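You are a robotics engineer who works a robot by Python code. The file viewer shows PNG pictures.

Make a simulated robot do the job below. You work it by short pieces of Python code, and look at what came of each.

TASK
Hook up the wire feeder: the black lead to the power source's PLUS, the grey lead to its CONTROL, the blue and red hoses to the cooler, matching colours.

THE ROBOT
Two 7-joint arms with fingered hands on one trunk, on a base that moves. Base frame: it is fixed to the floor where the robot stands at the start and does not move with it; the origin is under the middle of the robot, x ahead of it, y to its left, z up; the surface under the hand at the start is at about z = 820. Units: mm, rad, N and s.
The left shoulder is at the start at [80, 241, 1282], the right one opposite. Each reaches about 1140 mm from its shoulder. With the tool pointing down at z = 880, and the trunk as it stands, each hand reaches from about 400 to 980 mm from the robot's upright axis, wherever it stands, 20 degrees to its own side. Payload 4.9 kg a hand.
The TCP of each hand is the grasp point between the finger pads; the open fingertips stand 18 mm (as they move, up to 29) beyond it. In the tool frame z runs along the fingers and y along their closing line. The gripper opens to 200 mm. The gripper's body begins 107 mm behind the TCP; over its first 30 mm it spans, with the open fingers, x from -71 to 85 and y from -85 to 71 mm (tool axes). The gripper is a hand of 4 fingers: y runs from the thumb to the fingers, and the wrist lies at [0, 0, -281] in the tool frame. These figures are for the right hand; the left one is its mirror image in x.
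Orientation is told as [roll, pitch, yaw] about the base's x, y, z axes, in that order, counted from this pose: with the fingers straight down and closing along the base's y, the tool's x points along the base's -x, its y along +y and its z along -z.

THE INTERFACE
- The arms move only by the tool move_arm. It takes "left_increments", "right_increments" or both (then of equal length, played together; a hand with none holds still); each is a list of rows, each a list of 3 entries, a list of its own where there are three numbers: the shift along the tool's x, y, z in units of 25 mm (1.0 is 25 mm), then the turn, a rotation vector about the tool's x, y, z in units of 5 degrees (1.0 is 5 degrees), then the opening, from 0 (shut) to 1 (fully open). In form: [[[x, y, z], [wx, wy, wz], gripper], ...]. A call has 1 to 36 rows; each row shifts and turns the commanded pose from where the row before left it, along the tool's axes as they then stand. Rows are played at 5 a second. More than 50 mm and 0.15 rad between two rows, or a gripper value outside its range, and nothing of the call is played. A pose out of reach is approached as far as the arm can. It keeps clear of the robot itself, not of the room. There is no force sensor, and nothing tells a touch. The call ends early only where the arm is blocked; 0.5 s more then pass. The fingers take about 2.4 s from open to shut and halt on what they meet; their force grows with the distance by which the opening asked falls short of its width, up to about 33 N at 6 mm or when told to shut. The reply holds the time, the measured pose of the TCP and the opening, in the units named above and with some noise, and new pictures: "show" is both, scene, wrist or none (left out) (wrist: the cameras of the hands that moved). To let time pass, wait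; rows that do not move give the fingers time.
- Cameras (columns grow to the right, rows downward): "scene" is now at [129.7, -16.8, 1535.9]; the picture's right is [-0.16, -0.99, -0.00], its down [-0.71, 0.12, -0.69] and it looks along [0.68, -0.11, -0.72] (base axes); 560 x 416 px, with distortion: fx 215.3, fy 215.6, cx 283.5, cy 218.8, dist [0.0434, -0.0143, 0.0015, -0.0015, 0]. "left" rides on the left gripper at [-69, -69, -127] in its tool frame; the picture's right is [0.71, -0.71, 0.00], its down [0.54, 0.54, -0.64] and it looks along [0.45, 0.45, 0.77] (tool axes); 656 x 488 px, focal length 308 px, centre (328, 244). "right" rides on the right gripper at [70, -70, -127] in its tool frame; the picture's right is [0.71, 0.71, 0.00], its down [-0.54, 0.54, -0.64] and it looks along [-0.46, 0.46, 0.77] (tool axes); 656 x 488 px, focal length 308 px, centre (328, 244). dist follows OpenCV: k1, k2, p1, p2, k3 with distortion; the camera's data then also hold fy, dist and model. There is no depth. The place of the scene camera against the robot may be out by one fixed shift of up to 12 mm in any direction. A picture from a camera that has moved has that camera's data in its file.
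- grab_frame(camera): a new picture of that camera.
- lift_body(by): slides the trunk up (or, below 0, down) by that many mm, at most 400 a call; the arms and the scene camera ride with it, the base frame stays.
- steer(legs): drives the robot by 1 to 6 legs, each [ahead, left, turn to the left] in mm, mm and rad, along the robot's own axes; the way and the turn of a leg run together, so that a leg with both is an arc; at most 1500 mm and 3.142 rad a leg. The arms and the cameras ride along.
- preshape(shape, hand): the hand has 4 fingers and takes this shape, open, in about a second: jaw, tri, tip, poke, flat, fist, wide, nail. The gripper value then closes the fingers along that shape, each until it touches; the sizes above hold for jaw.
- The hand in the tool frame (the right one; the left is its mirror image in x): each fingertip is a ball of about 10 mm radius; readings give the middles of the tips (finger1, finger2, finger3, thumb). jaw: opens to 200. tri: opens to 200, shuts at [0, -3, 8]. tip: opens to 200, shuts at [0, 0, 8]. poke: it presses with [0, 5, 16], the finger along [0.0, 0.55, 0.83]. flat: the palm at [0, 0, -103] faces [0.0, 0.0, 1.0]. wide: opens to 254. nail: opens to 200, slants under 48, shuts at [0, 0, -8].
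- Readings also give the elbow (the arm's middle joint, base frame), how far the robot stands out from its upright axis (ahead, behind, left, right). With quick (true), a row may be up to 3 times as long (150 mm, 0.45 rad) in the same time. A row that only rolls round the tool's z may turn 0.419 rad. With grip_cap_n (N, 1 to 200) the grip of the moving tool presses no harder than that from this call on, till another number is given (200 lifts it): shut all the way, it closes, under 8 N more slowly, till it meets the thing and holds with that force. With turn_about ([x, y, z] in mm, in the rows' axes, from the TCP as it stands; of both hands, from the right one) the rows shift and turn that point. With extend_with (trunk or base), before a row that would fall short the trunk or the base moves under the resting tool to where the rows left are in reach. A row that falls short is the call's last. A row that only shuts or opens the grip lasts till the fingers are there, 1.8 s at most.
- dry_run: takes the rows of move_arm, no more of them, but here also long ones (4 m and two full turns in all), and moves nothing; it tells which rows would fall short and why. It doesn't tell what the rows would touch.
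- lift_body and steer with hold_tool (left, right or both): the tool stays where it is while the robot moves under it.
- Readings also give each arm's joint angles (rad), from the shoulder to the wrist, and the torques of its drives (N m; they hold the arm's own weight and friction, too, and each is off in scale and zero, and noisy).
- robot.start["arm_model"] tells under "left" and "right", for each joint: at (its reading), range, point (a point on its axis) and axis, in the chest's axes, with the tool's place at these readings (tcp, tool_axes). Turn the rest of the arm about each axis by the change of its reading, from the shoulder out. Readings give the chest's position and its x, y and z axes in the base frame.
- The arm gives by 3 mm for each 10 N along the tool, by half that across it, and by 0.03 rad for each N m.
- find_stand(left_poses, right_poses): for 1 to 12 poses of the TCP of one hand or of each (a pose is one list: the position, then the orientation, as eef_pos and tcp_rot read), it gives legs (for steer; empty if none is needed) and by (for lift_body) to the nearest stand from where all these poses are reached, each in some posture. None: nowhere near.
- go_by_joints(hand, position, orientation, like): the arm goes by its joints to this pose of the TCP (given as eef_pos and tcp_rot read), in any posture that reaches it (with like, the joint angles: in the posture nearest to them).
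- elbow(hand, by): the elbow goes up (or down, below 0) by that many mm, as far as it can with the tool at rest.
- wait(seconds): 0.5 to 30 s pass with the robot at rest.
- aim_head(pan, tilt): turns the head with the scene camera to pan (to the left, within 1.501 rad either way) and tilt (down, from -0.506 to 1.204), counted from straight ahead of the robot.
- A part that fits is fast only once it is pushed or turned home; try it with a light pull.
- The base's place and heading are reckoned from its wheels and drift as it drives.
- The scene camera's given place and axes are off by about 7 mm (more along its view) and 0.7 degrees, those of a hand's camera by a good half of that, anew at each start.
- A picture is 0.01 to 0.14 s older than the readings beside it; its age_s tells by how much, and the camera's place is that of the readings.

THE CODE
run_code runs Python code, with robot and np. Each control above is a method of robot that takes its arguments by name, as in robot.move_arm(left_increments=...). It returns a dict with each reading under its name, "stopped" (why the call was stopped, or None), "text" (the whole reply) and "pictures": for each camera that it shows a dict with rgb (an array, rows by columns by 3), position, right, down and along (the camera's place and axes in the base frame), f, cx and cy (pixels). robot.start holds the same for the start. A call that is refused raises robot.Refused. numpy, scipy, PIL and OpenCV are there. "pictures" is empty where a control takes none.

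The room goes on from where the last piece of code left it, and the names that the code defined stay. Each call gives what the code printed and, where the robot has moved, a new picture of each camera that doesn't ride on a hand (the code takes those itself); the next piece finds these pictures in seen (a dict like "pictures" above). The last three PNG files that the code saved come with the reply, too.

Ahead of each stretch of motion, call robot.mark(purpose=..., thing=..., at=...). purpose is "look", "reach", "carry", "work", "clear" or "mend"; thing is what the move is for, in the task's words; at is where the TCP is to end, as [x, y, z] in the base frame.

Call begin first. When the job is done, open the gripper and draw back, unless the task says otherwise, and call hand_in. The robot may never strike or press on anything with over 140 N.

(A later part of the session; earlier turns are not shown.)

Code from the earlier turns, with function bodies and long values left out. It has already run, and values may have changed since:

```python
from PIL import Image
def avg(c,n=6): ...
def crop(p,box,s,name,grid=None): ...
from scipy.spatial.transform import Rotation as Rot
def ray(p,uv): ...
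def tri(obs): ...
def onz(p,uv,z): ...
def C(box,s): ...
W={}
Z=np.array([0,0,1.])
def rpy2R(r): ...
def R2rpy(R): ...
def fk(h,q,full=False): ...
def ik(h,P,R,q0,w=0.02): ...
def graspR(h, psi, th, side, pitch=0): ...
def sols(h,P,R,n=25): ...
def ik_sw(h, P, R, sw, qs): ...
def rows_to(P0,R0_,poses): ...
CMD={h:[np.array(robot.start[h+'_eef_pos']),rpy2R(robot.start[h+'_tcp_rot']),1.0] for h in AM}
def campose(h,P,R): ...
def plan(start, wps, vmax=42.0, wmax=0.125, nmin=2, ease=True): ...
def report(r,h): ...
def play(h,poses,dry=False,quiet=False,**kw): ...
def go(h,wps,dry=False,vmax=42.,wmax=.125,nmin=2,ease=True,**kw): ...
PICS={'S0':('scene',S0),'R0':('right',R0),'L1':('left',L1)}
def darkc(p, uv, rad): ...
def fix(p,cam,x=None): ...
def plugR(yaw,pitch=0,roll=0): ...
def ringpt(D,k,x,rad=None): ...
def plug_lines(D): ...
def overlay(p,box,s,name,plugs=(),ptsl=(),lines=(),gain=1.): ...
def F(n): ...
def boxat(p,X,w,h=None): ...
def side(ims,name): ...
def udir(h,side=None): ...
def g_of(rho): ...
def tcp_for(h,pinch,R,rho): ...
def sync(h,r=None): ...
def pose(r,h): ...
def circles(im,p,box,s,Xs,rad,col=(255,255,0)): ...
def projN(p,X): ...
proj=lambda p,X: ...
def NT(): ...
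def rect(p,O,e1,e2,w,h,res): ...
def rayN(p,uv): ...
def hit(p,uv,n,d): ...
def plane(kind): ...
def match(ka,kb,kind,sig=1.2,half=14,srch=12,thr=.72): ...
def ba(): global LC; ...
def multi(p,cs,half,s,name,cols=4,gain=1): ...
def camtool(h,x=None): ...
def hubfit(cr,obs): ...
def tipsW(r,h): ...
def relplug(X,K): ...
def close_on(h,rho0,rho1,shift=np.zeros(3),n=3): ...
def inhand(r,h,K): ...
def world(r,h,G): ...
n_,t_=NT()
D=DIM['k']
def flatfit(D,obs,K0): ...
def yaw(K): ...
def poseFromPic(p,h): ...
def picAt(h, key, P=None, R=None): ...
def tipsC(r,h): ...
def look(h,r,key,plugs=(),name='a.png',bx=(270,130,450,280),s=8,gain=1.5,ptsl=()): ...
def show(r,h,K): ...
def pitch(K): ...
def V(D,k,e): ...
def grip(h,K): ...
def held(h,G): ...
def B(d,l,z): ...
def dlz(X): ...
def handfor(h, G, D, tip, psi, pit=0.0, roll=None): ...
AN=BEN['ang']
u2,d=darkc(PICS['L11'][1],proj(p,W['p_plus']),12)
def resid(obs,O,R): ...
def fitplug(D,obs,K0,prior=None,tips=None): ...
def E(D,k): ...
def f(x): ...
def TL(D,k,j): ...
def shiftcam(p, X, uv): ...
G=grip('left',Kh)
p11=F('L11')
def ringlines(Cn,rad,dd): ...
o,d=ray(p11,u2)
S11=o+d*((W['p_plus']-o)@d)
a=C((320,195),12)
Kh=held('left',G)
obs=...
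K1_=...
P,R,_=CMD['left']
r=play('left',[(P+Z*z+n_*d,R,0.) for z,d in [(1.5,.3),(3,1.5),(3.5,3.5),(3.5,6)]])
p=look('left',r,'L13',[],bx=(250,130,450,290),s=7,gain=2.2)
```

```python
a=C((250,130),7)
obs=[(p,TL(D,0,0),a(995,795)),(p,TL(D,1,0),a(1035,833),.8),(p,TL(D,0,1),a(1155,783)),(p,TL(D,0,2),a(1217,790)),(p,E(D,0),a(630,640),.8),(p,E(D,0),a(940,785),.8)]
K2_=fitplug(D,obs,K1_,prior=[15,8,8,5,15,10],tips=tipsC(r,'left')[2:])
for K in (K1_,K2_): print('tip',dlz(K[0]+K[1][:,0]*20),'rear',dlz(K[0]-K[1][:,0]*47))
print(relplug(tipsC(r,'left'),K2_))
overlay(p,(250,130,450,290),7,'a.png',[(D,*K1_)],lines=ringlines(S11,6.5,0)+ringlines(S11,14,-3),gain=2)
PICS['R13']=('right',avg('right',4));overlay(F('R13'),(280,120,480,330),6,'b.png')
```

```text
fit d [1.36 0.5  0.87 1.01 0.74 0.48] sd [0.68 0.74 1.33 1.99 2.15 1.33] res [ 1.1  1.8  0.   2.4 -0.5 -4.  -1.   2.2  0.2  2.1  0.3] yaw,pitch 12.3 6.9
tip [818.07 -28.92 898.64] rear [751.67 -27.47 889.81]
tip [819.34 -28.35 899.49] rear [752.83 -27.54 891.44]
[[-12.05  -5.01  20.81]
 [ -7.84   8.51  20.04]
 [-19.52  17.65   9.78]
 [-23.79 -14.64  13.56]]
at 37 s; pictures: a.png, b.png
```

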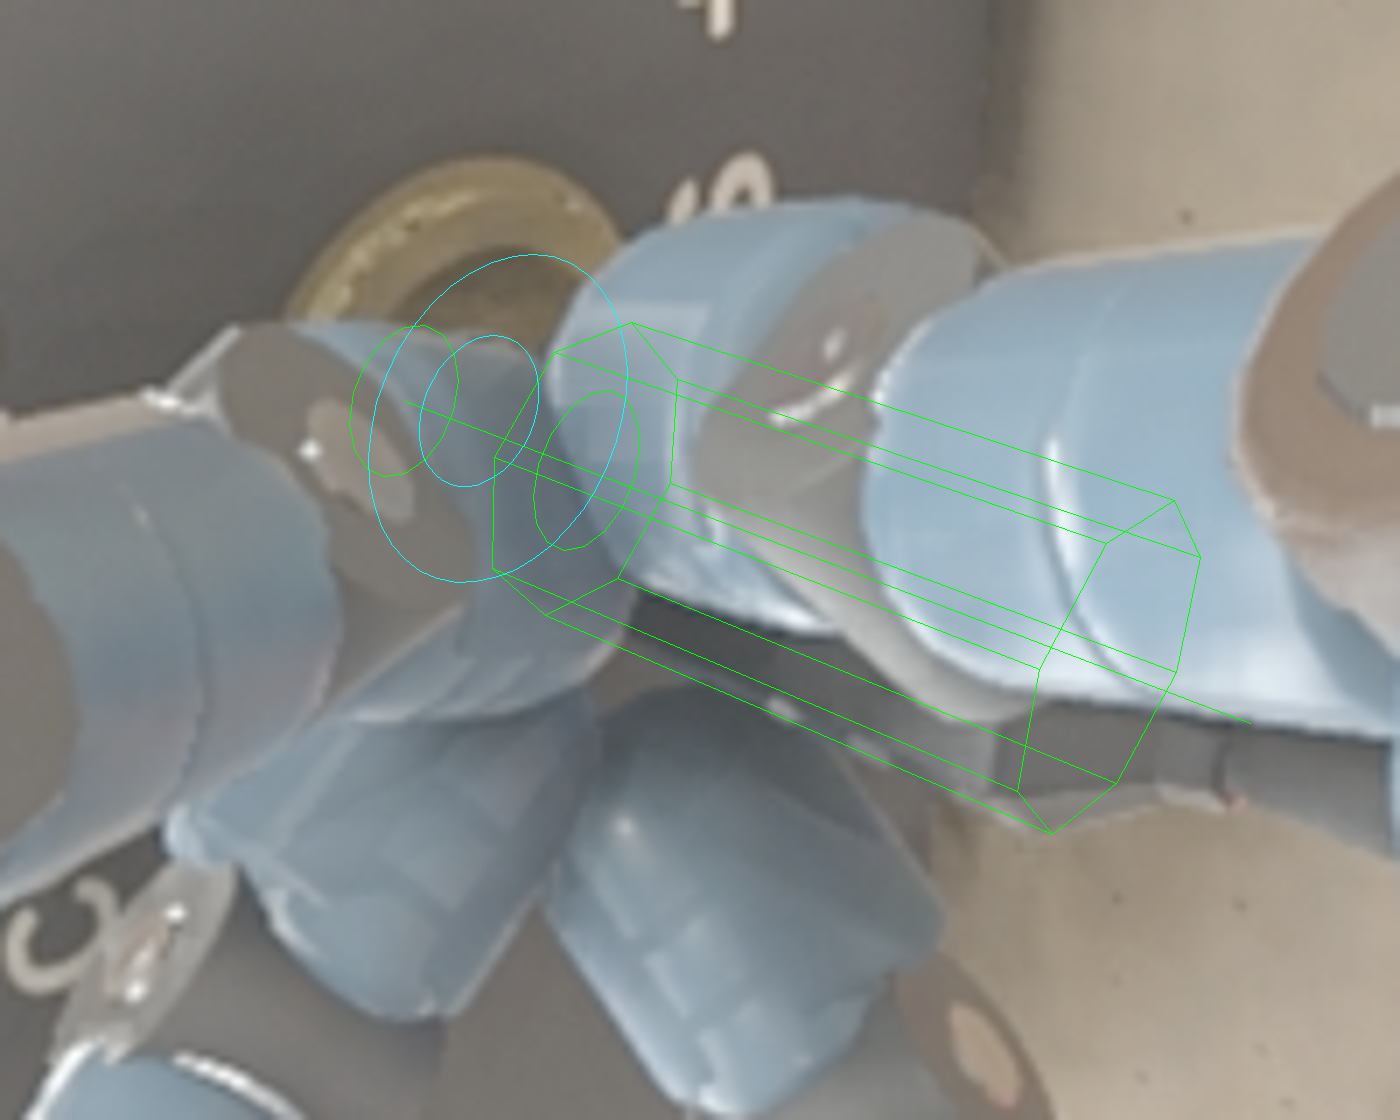

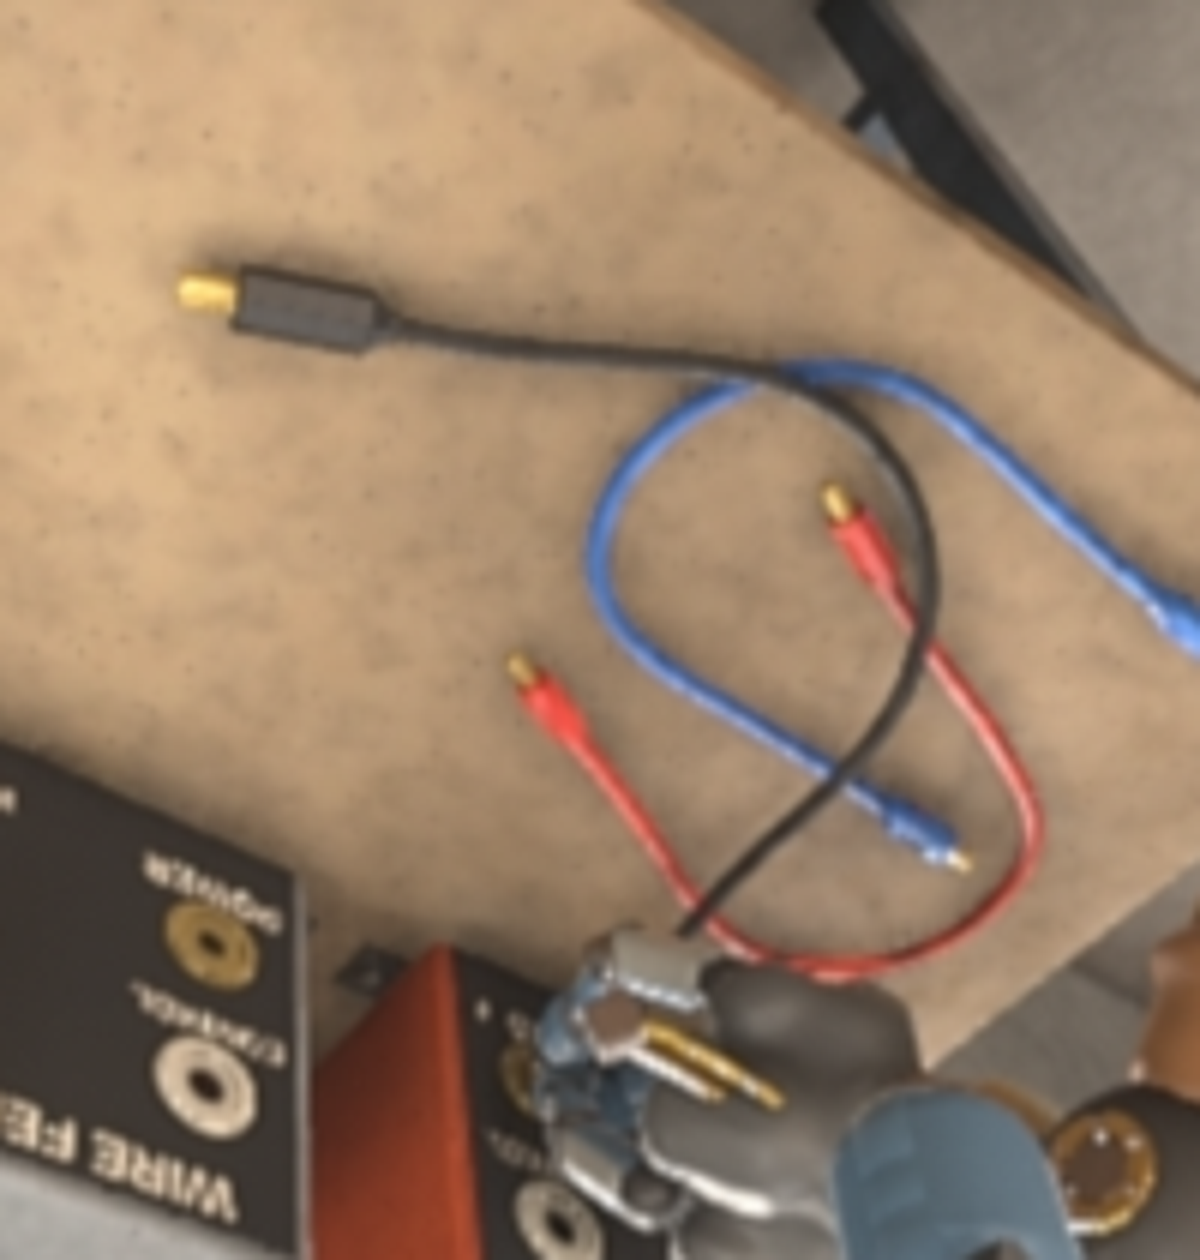

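```python
robot.mark(purpose='reach',thing='black lead, four-finger grip on the started plug',at=B(759,-27.6,895).round().tolist())
P,R,_=CMD['left'];g=g_of(25.5)
R2=graspR('left',AN,66,'R');P2=B(765,-27.6,891.5)-R2[:,2]*8
ps=[(P,R,g_of(20)),(P-n_*1,R,g),(P-n_*3,R,g)]+plan([P-n_*3,R,g],[(P2,R2,g)],vmax=9,wmax=.07)
r=play('left',ps)
p=look('left',r,'L14',[(D,*K2_)],bx=(230,120,450,300),s=6.5,gain=2)
```

```text
left t 40.8 stopped None pos [745.  142.8 894.4] err [ 0.4  -0.12 -0.35] rot err deg [-0.19 -0.2  -0.22] w 53.2
  q [-1.201, 0.068, 0.88, 2.053, -0.6, -1.059, 1.3] elbow [129.0, 199.9, 839.1] chest z 1281.7
  tips [[-34.4, -0.1, 8.1], [-0.3, 35.8, 8.1], [36.5, 0.8, 7.9], [-0.4, -36.2, 8.1]]
  cam-derived err [ 0.87 -1.4  -0.26]
at 41 s; pictures: scene, a.png
```

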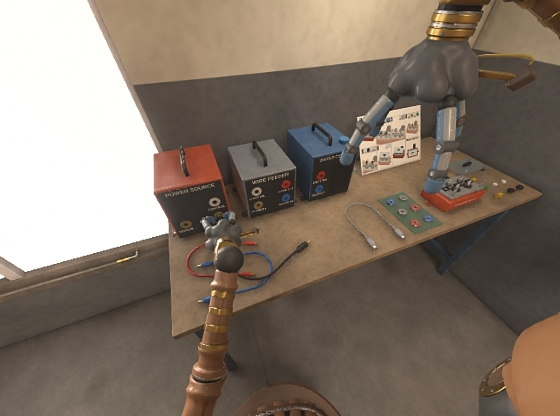

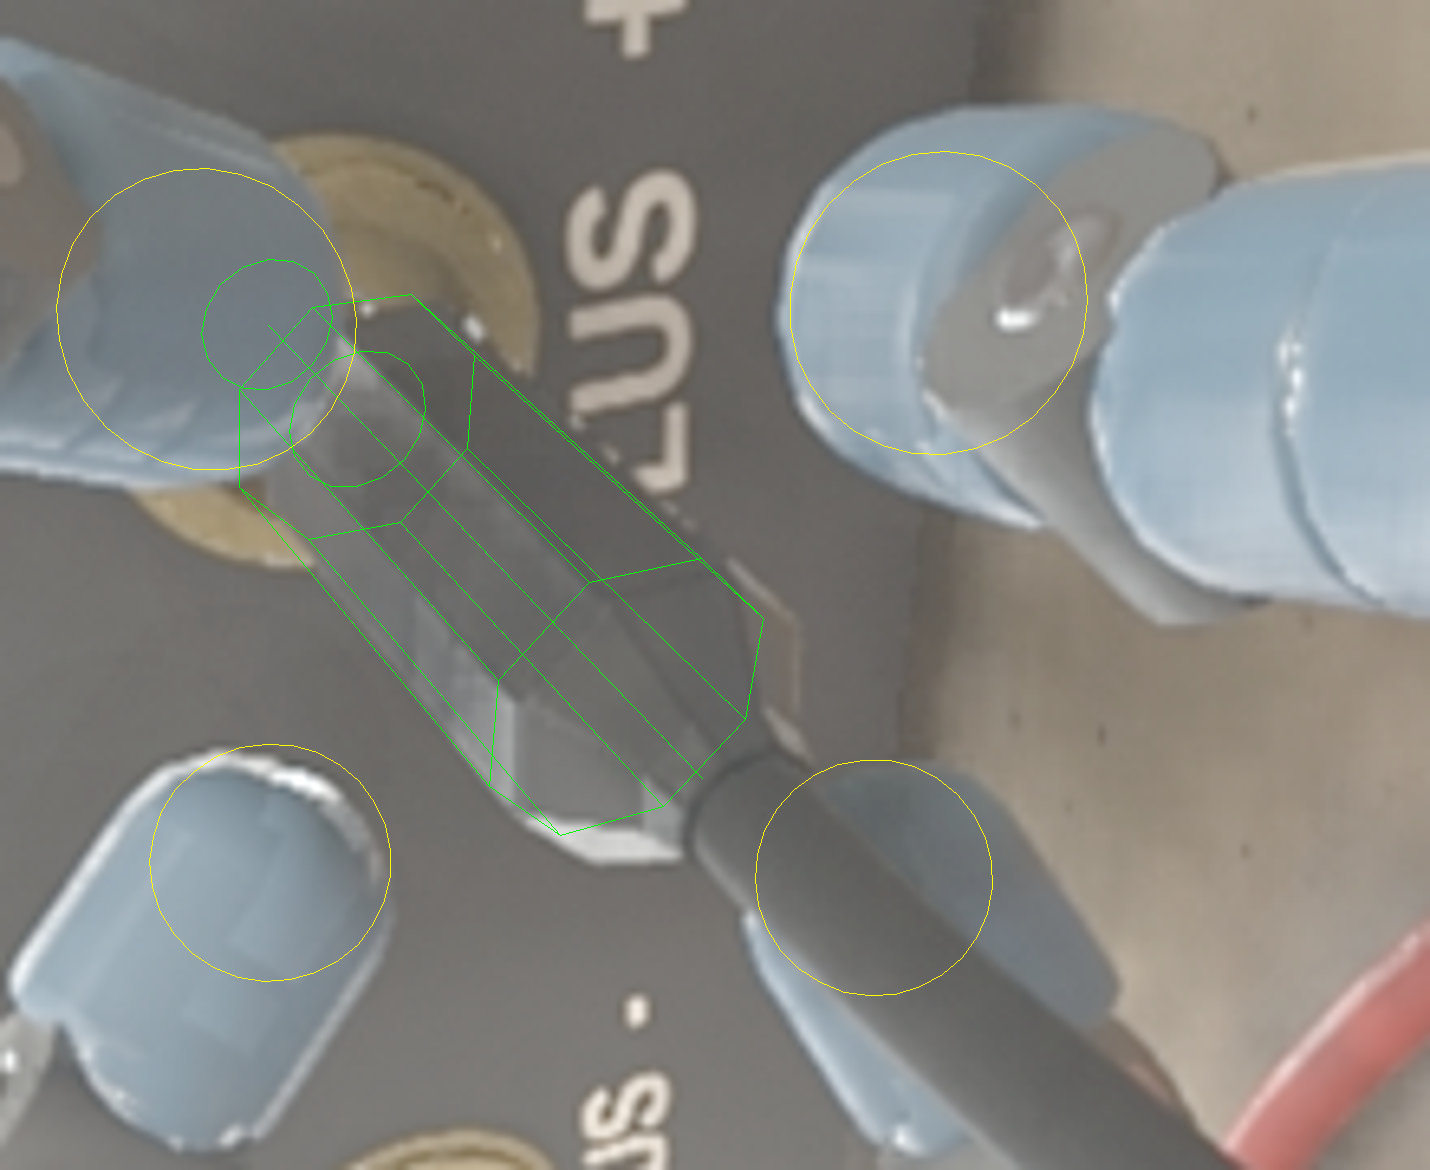

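```python
a=C((230,120),6.5);p14=p
ob14=[(p,TL(D,7,0),a(515,705)),(p,TL(D,6,0),a(607,597)),(p,TL(D,5,0),a(727,572),.7),(p,TL(D,4,0),a(797,622),.7),(p,TL(D,0,0),a(515,822)),(p,TL(D,1,0),a(592,862),.7),(p,TL(D,7,1),a(650,778),.7),(p,TL(D,0,1),a(642,825),.7),
(p,E(D,6),a(345,340),.6),(p,E(D,7),a(425,605),.6),(p,E(D,0),a(270,505),.8),(p,E(D,5),a(520,372),.8)]
K3=fitplug(D,ob14,K2_,prior=[15,8,8,5,15,10]);print('tip',dlz(K3[0]+K3[1][:,0]*20),'rear',dlz(K3[0]-K3[1][:,0]*47))
K4=fitplug(D,ob14+[(o[0],o[1],o[2],1.2) for o in obs],K2_,prior=[15,8,8,5,15,10]);print('tip',dlz(K4[0]+K4[1][:,0]*20),'rear',dlz(K4[0]-K4[1][:,0]*47))
PICS['R14']=('right',avg('right',4));pr=F('R14');bxr=boxat(pr,K3[0],22,18)
side([overlay(p,(250,135,370,270),7,None,[(D,*K3)],lines=ringlines(S11,21.5,1),gain=2),overlay(pr,bxr,16,None,[(D,*K3)],[S11],gain=1.4)],'a.png')
```

```text
fit d [-5.13 -2.18  0.55 -3.87  1.31  0.8 ] sd [0.78 1.08 0.91 0.62 0.74 0.9 ] res [-0.3  1.1 -0.4  0.9  0.2 -1.2  0.8  0.8 -0.8 -1.4  0.4  0.4  0.1 -0.8  1.1 -0.3  0.8  0.6 -0.8 -1.1] yaw,pitch 13.2 5.7
tip [814.23 -30.19 898.73] rear [747.56 -30.45 892.12]
fit d [-0.36  1.3  -2.45 -3.72  1.2   0.37] sd [0.35 0.81 0.71 0.63 0.71 0.83] res [ 0.9  0.6 -0.7  2.7 -1.3  0.2 -1.6  1.5  0.1 -4.  -0.  -1.5 -0.8 -1.6  0.3 -1.7  0.5  1.5  0.3 -2.3  1.8  2.2  2.1  2.3  1.1 -0.1  0.8  2.  -0.3  0.6] yaw,pitch 12.7 5.7
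tip [819.33 -26.6  896.78] rear [752.66 -26.35 890.08]
at 41 s; pictures: a.png
```

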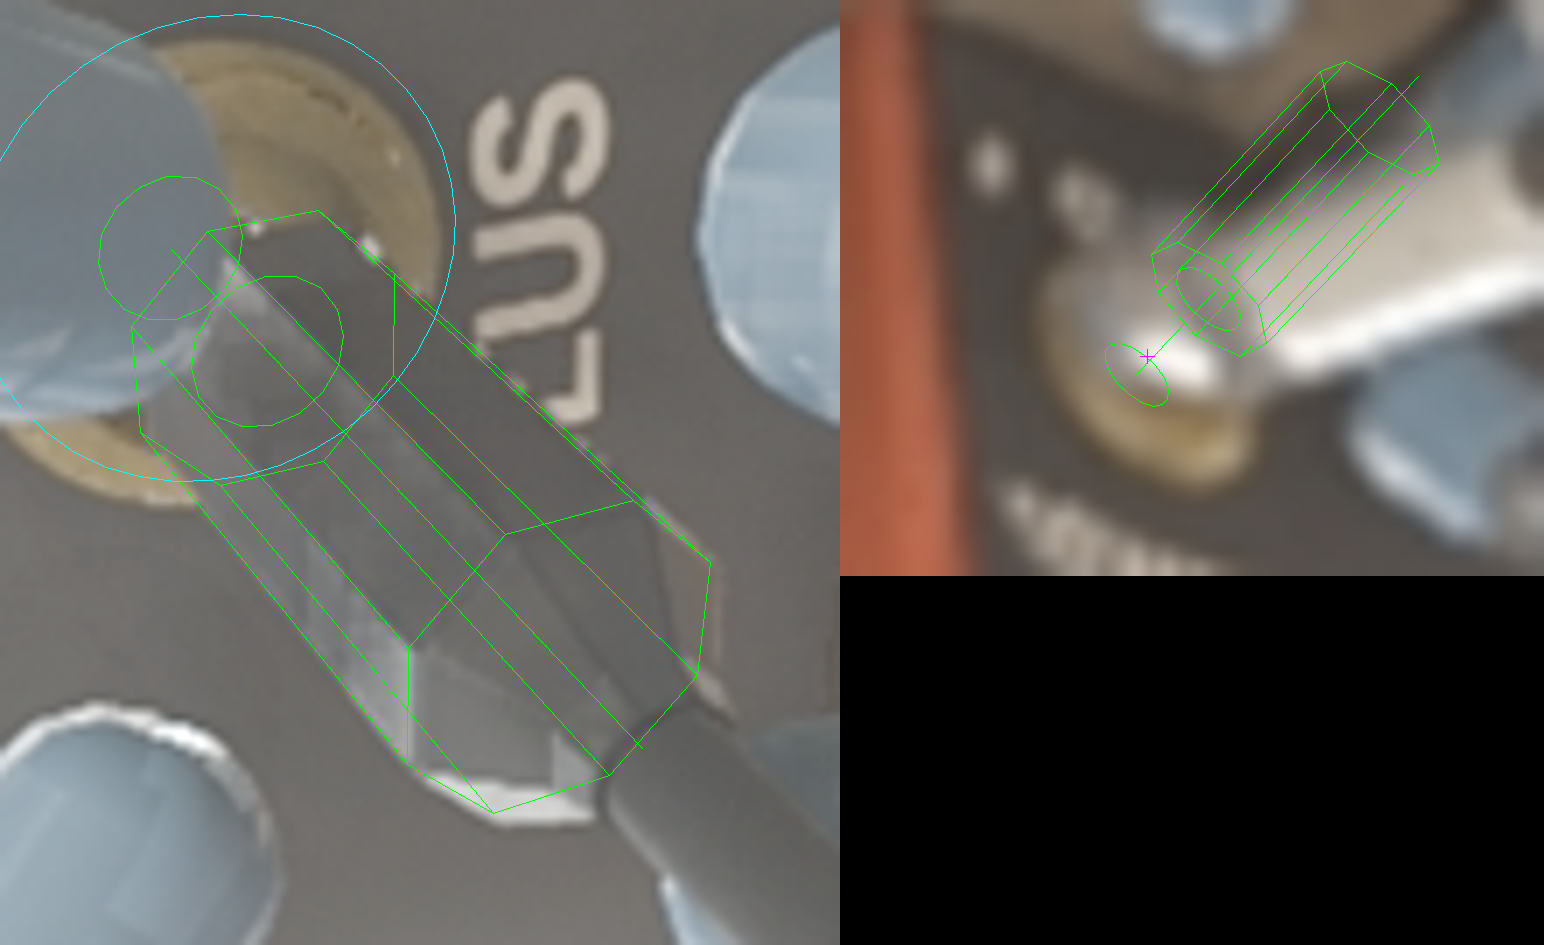

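```python
P,R,_=CMD['left']
r=play('left',[(P,R,0.)],quiet=True,grip_cap_n=24);show(r,'left',K4)
r=robot.wait(seconds=.7);show(r,'left',K4);print(r['left_joint torques'])
p=look('left',r,'L15',[(D,*K4)],bx=(230,120,450,300),s=6.5,gain=2)
```

```text
42.5 w 23.9 [[-28.2, -15.4, 12.4], [-28.4, 11.6, 10.4], [-43.2, 13.1, -12.6], [-43.2, -16.9, -12.1]] [[-19.7, -1.3, 7.9], [-0.2, 17.5, 8.0], [21.0, 0.2, 6.5], [0.5, -21.7, 7.0]] err [ 0.4 -0.6  0.3]
43.2 w 23.8 [[-27.9, -13.5, 12.5], [-28.4, 11.6, 10.4], [-41.9, 12.2, -11.6], [-43.4, -16.6, -11.6]] [[-18.6, 0.3, 8.0], [-0.2, 17.5, 8.0], [19.3, 0.5, 7.2], [0.5, -21.3, 6.6]] err [ 1.5 -0.2  1. ]
[0.42, 9.78, -1.68, 11.68, -0.38, 0.49, 0.14]
  cam-derived err [ 2.87 -1.25 -1.27]
at 43 s; pictures: scene, a.png
```

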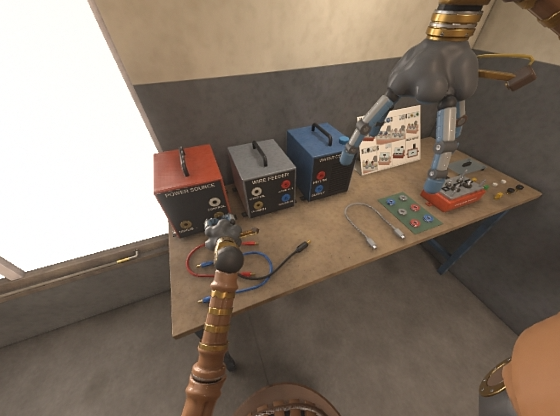

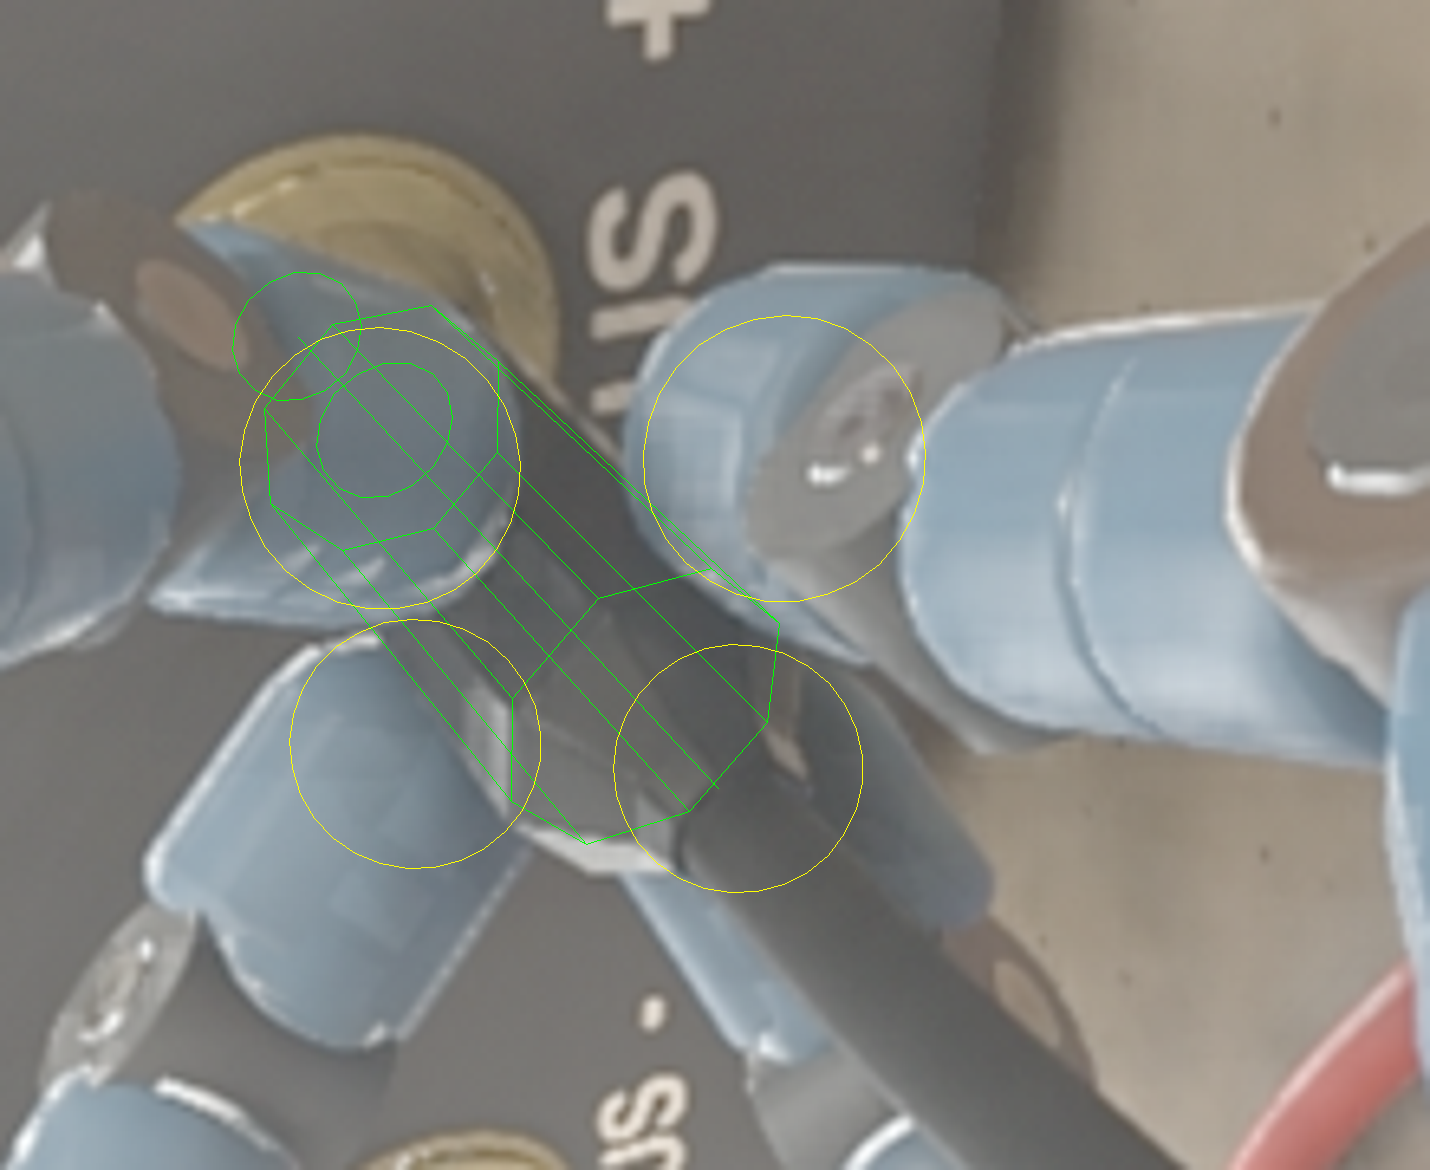

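```python
robot.mark(purpose='work',thing='black lead, press home in PLUS',at=(CMD['left'][0]+n_*18+Z*4).round().tolist())
P,R,_=CMD['left'];piv=B(815,-27.6,895.5)
Q=Rot.from_rotvec(t_*np.radians(4.5)).as_matrix();P2=piv+Q@(P-piv);R2=Q@R;print(P2-P)
ps=plan(CMD['left'],[(P2+n_*1,R2,0)],vmax=3,wmax=.04,ease=False)+[(P2+n_*d,R2,0) for d in (4,8,12)]
r=play('left',ps);print(r['left_joint torques'])
PICS['L16']=('left',avg('left',3))
def two(k1,k2,bx=(250,130,400,280),s=5,gain=2,name='a.png'): side([overlay(PICS[k][1],bx,s,None,gain=gain) for k in (k1,k2)],name)
two('L15','L16');print(poseFromPic(PICS['L16'][1],'left')[0]-CMD['left'][0])
```

```text
[0.12 0.03 4.5 ]
left t 44.6 stopped None pos [753.1 143.4 901.1] err [-3.31 -2.23  1.85] rot err deg [ 0.18 -0.26 -0.23] w 24.0
  q [-1.152, 0.155, 0.89, 2.049, -0.545, -1.131, 1.169] elbow [148.2, 168.7, 842.1] chest z 1282.1
  tips [[-19.0, -1.4, 7.9], [0.7, 16.7, 7.5], [19.3, 0.5, 7.2], [0.5, -21.3, 6.6]]
[3.58, 13.64, 0.16, 12.79, -0.86, 1.84, -0.02]
[-3.88 -1.85  0.59]
at 45 s; pictures: scene, a.png
```

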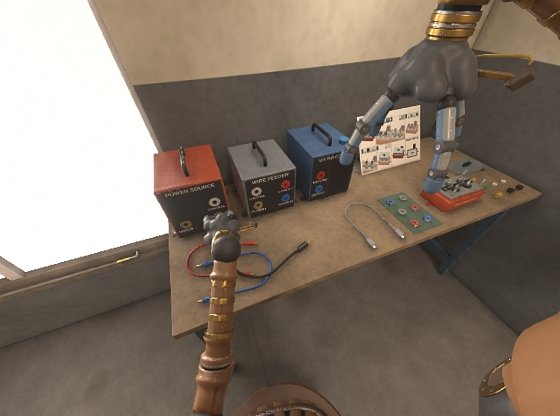

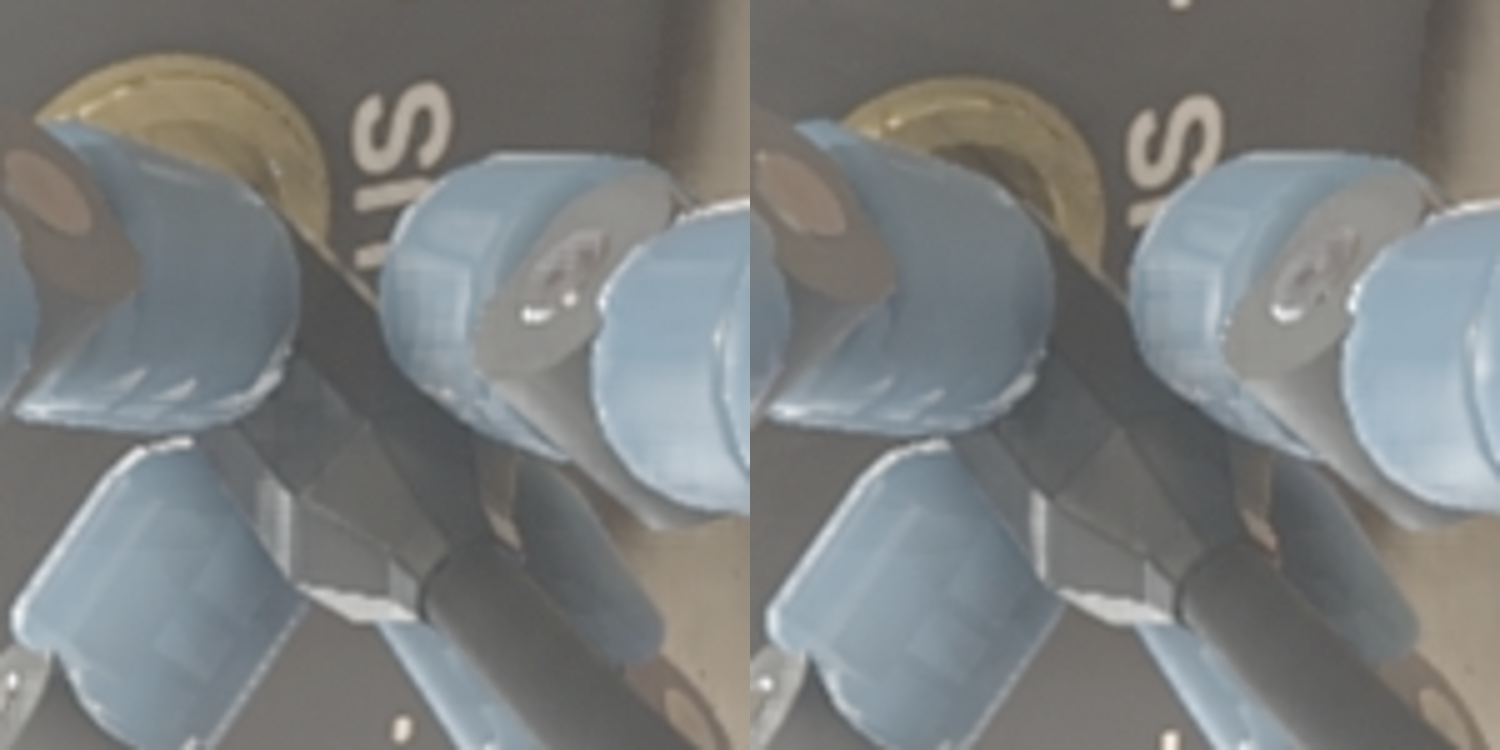

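```python
def tau2F(h,r,r0):
    q=np.array(r[h+'_joint angles']);P0,_=fk(h,q);Jm=np.array([(fk(h,q+1e-4*np.eye(7)[i])[0]-P0)/1e-4/1000 for i in range(7)])
    return np.linalg.lstsq(Jm,np.array(r[h+'_joint torques'])-np.array(r0[h+'_joint torques']),rcond=None)[0]
r15=dict(r);r15['left_joint torques']=[0.42, 9.78, -1.68, 11.68, -0.38, 0.49, 0.14]
print('F',dlz(tau2F('left',r,r15)),dlz(r['left_eef_pos']))
P,R,_=CMD['left']
r=play('left',[(P+n_*d,R,0) for d in (2.5,5,7)]);print('F',dlz(tau2F('left',r,r15)),dlz(r['left_eef_pos']),dlz(CMD['left'][0]))
PICS['L17']=('left',avg('left',3));two('L16','L17');print(dlz(poseFromPic(PICS['L17'][1],'left')[0]))
```

```text
F [15.68 -1.47  3.07] [766.08 -29.04 901.1 ]
left t 45.6 stopped None pos [758.9 145.4 899.9] err [-4.33 -1.8   0.65] rot err deg [ 0.18 -0.26 -0.23] w 24.0
  q [-1.162, 0.18, 0.922, 2.033, -0.543, -1.115, 1.143] elbow [150.6, 157.4, 844.0] chest z 1281.4
  tips [[-18.8, -1.2, 6.8], [0.7, 16.7, 7.5], [19.5, -1.0, 7.4], [0.5, -21.3, 6.6]]
F [23.08 -2.52  0.4 ] [772.18 -28.39 899.9 ] [776.81 -27.6  899.25]
[774.16 -29.31 899.36]
at 46 s; pictures: scene, a.png
```

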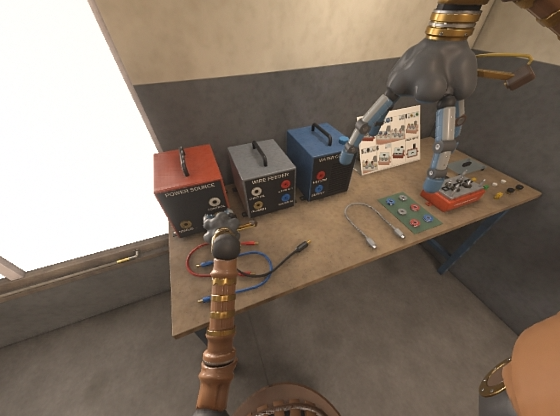

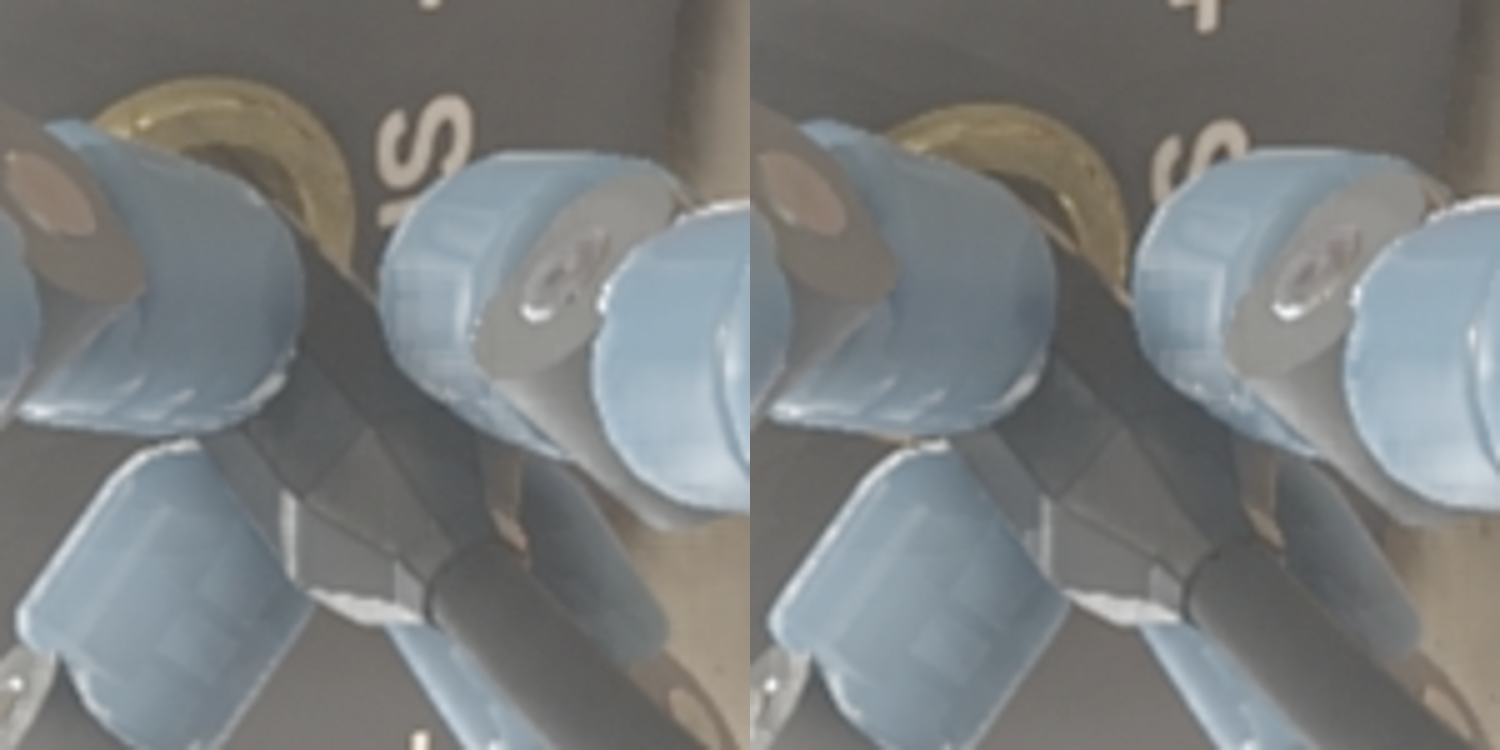

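```python
P,R,_=CMD['left']
r=play('left',[(P+n_*d,R,0) for d in (2.5,5)]);print('F',dlz(tau2F('left',r,r15)),dlz(r['left_eef_pos']),dlz(CMD['left'][0]))
PICS['L18']=('left',avg('left',3));two('L17','L18');print(dlz(poseFromPic(PICS['L18'][1],'left')[0]))
```

```text
left t 46.3 stopped None pos [761.4 145.7 901.3] err [-6.71 -2.62  2.05] rot err deg [ 0.12 -0.19 -0.36] w 24.0
  q [-1.155, 0.187, 0.922, 2.03, -0.538, -1.115, 1.131] elbow [151.7, 156.7, 847.8] chest z 1281.9
  tips [[-17.8, -0.9, 6.0], [2.1, 16.6, 6.2], [20.3, -1.1, 7.3], [0.0, -21.4, 7.0]]
F [34.12 -4.08  3.37] [774.69 -28.65 901.3 ] [781.81 -27.6  899.25]
[774.12 -27.9  899.81]
at 46 s; pictures: scene, a.png
```

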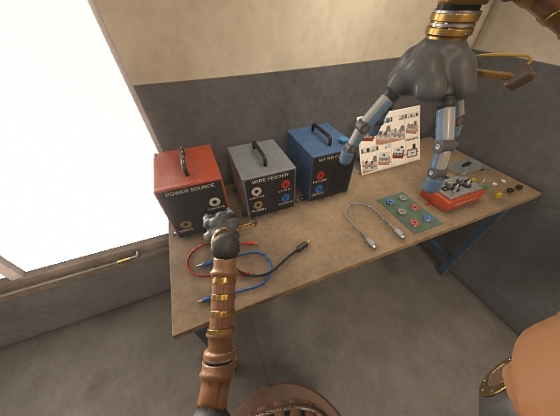

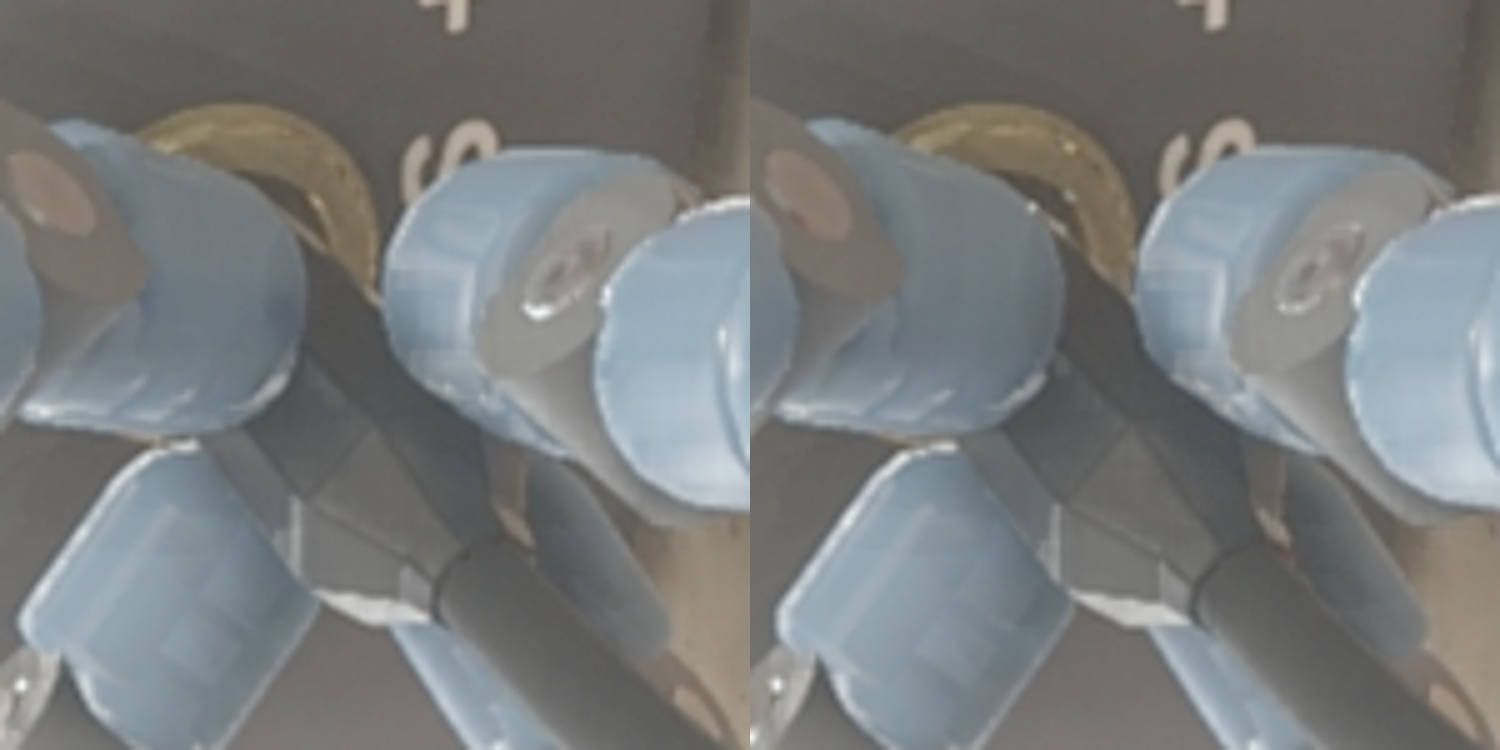

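```python
robot.mark(purpose='work',thing='black lead, light pull at PLUS',at=(CMD['left'][0]-n_*11).round().tolist())
P,R,_=CMD['left']
r=play('left',[(P+n_*d,R,0) for d in (-4,-8,-11)]);print('F',dlz(tau2F('left',r,r15)),dlz(r['left_eef_pos']),dlz(CMD['left'][0]))
PICS['L19']=('left',avg('left',3));two('L17','L19');print(dlz(poseFromPic(PICS['L19'][1],'left')[0]))
O,e1,e2,w,h=plane('table');Image.fromarray(rect(fix(avg('right',4),'right'),O+n_*30,e1,e2,1100,440,1.)).save('b.png');print(dlz(O+n_*30))
```

```text
left t 47.0 stopped None pos [760.  145.3 899.1] err [ 2.61 -0.56 -0.15] rot err deg [ 0.13 -0.58 -0.11] w 23.7
  q [-1.166, 0.171, 0.918, 2.039, -0.545, -1.114, 1.154] elbow [149.7, 161.5, 847.1] chest z 1283.2
  tips [[-18.4, -0.4, 7.1], [1.1, 16.4, 6.9], [19.0, 0.3, 6.0], [0.0, -20.5, 7.0]]
F [ 4.07 -1.86 -1.  ] [773.23 -28.73 899.1 ] [770.81 -27.6  899.25]
[773.8  -28.91 900.27]
[837.93 200.   820.97]
at 47 s; pictures: scene, a.png, b.png
```

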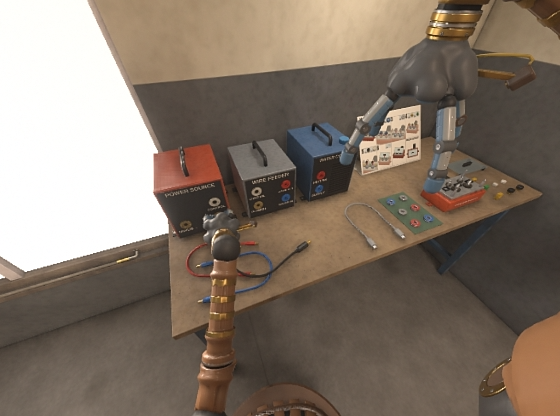

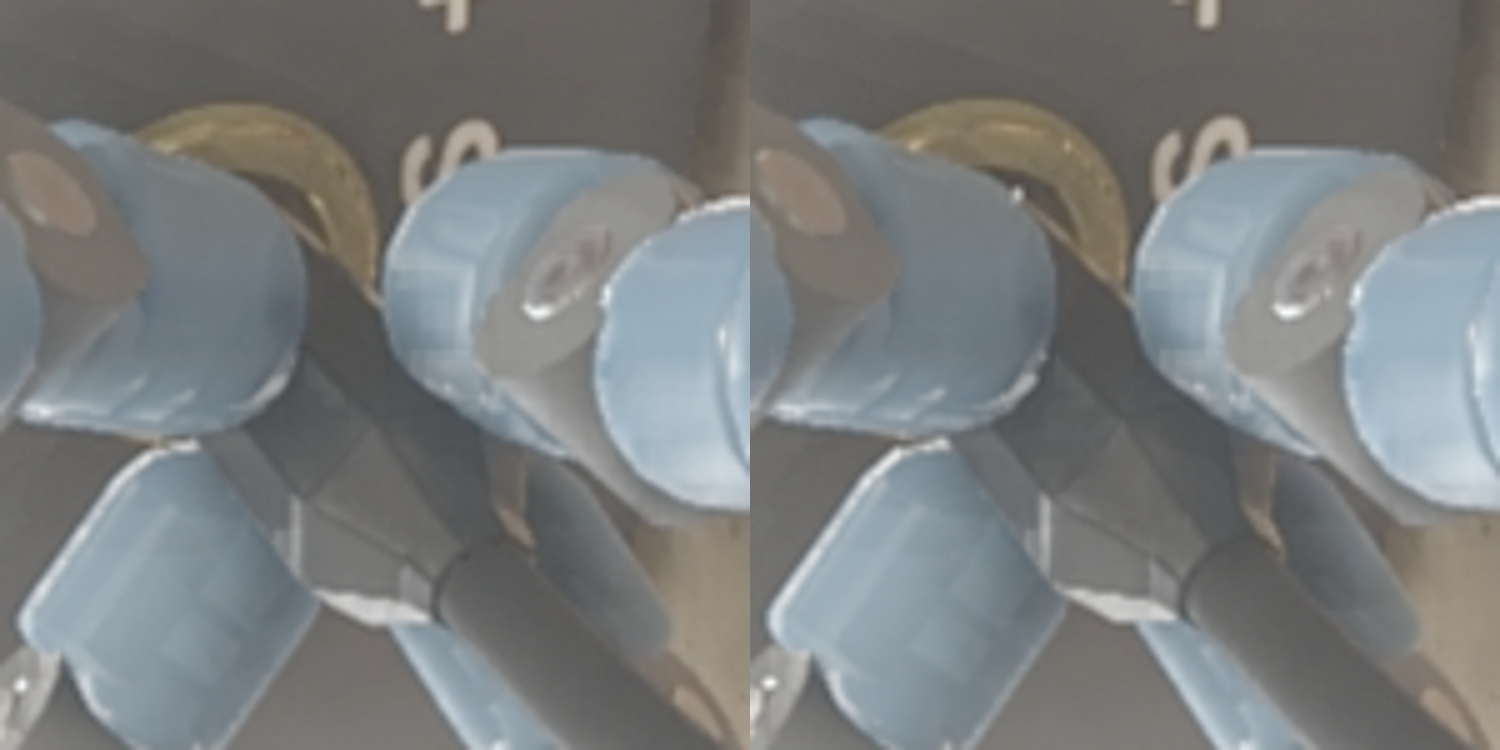

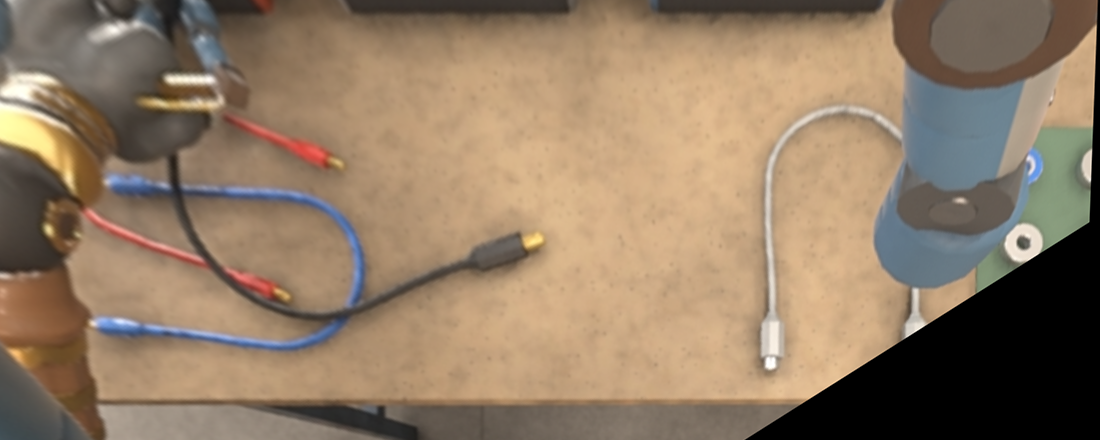

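```python
PICS['R19']=('right',avg('right',4));pr=F('R19')
def fromrect(p,O,xy,z):
    X=O-t_*xy[0]-n_*xy[1];o=p['position'];return o+(X-o)*(z-o[2])/(X[2]-o[2])
O_=B(837.93,200,820.97);tp,bk=fromrect(pr,O_,(543,238),832),fromrect(pr,O_,(477,259),832)
ps_=np.degrees(np.arctan2(*(tp-bk)[[1,0]]));K1=(tp-plugR(ps_)[:,0]*20,plugR(ps_));print(dlz(K1[0]),ps_)
robot.mark(purpose='clear',thing='black lead at PLUS',at=(CMD['left'][0]-n_*25+Z*55).round().tolist())
P,R,_=CMD['left'];g=g_of(26)
r=play('left',[(P+n_*1.5,R,g)],quiet=True);print(r['time_s'],r['left_fingertips'])
Rg=graspR('left',ps_,52,'R');Pg=tcp_for('left',K1[0]-K1[1][:,0]*34+Z*1.5,Rg,23.5)
robot.mark(purpose='reach',thing='black lead, second plug',at=Pg.round().tolist())
wp=[(P-n_*14+Z*42,R,g),(P-n_*75-t_*70+Z*72,graspR('left',-15,56,'R'),g),(Pg-K1[1][:,0]*48+Z*58,Rg,g_of(23.7))]
go('left',wp,dry=True)
r=go('left',wp,vmax=36)
p=look('left',r,'L20',[(D,*K1)],bx=(200,30,500,260),s=5,gain=1.5)
PICS['R20']=('right',avg('right',4));pr=F('R20');overlay(pr,(270,140,480,340),6,'b.png',[(D,*K1)])
```

```text
[ 589.  -326.2  832. ] -59.39851549591776
47.7 [[-21.3, -1.3, 7.8], [0.4, 19.1, 8.4], [22.1, -1.4, 8.4], [-0.9, -24.6, 7.7]]
13 ['every row is in reach']
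left t 51.2 stopped None pos [ 611.4 -122.3  912.5] err [ 1.87  0.04 -2.44] rot err deg [ 0.25 -0.15 -0.29] w 47.4
  q [-1.094, 0.213, 0.78, 2.131, 0.431, -1.566, 0.176] elbow [161.4, 148.6, 847.9] chest z 1281.0
  tips [[-33.8, 0.4, 8.5], [-0.1, 34.9, 8.1], [33.9, 0.1, 8.4], [0.9, -33.5, 8.3]]
  cam-derived err [ 0.75 -0.37 -2.54]
at 51 s; pictures: scene, a.png, b.png
```

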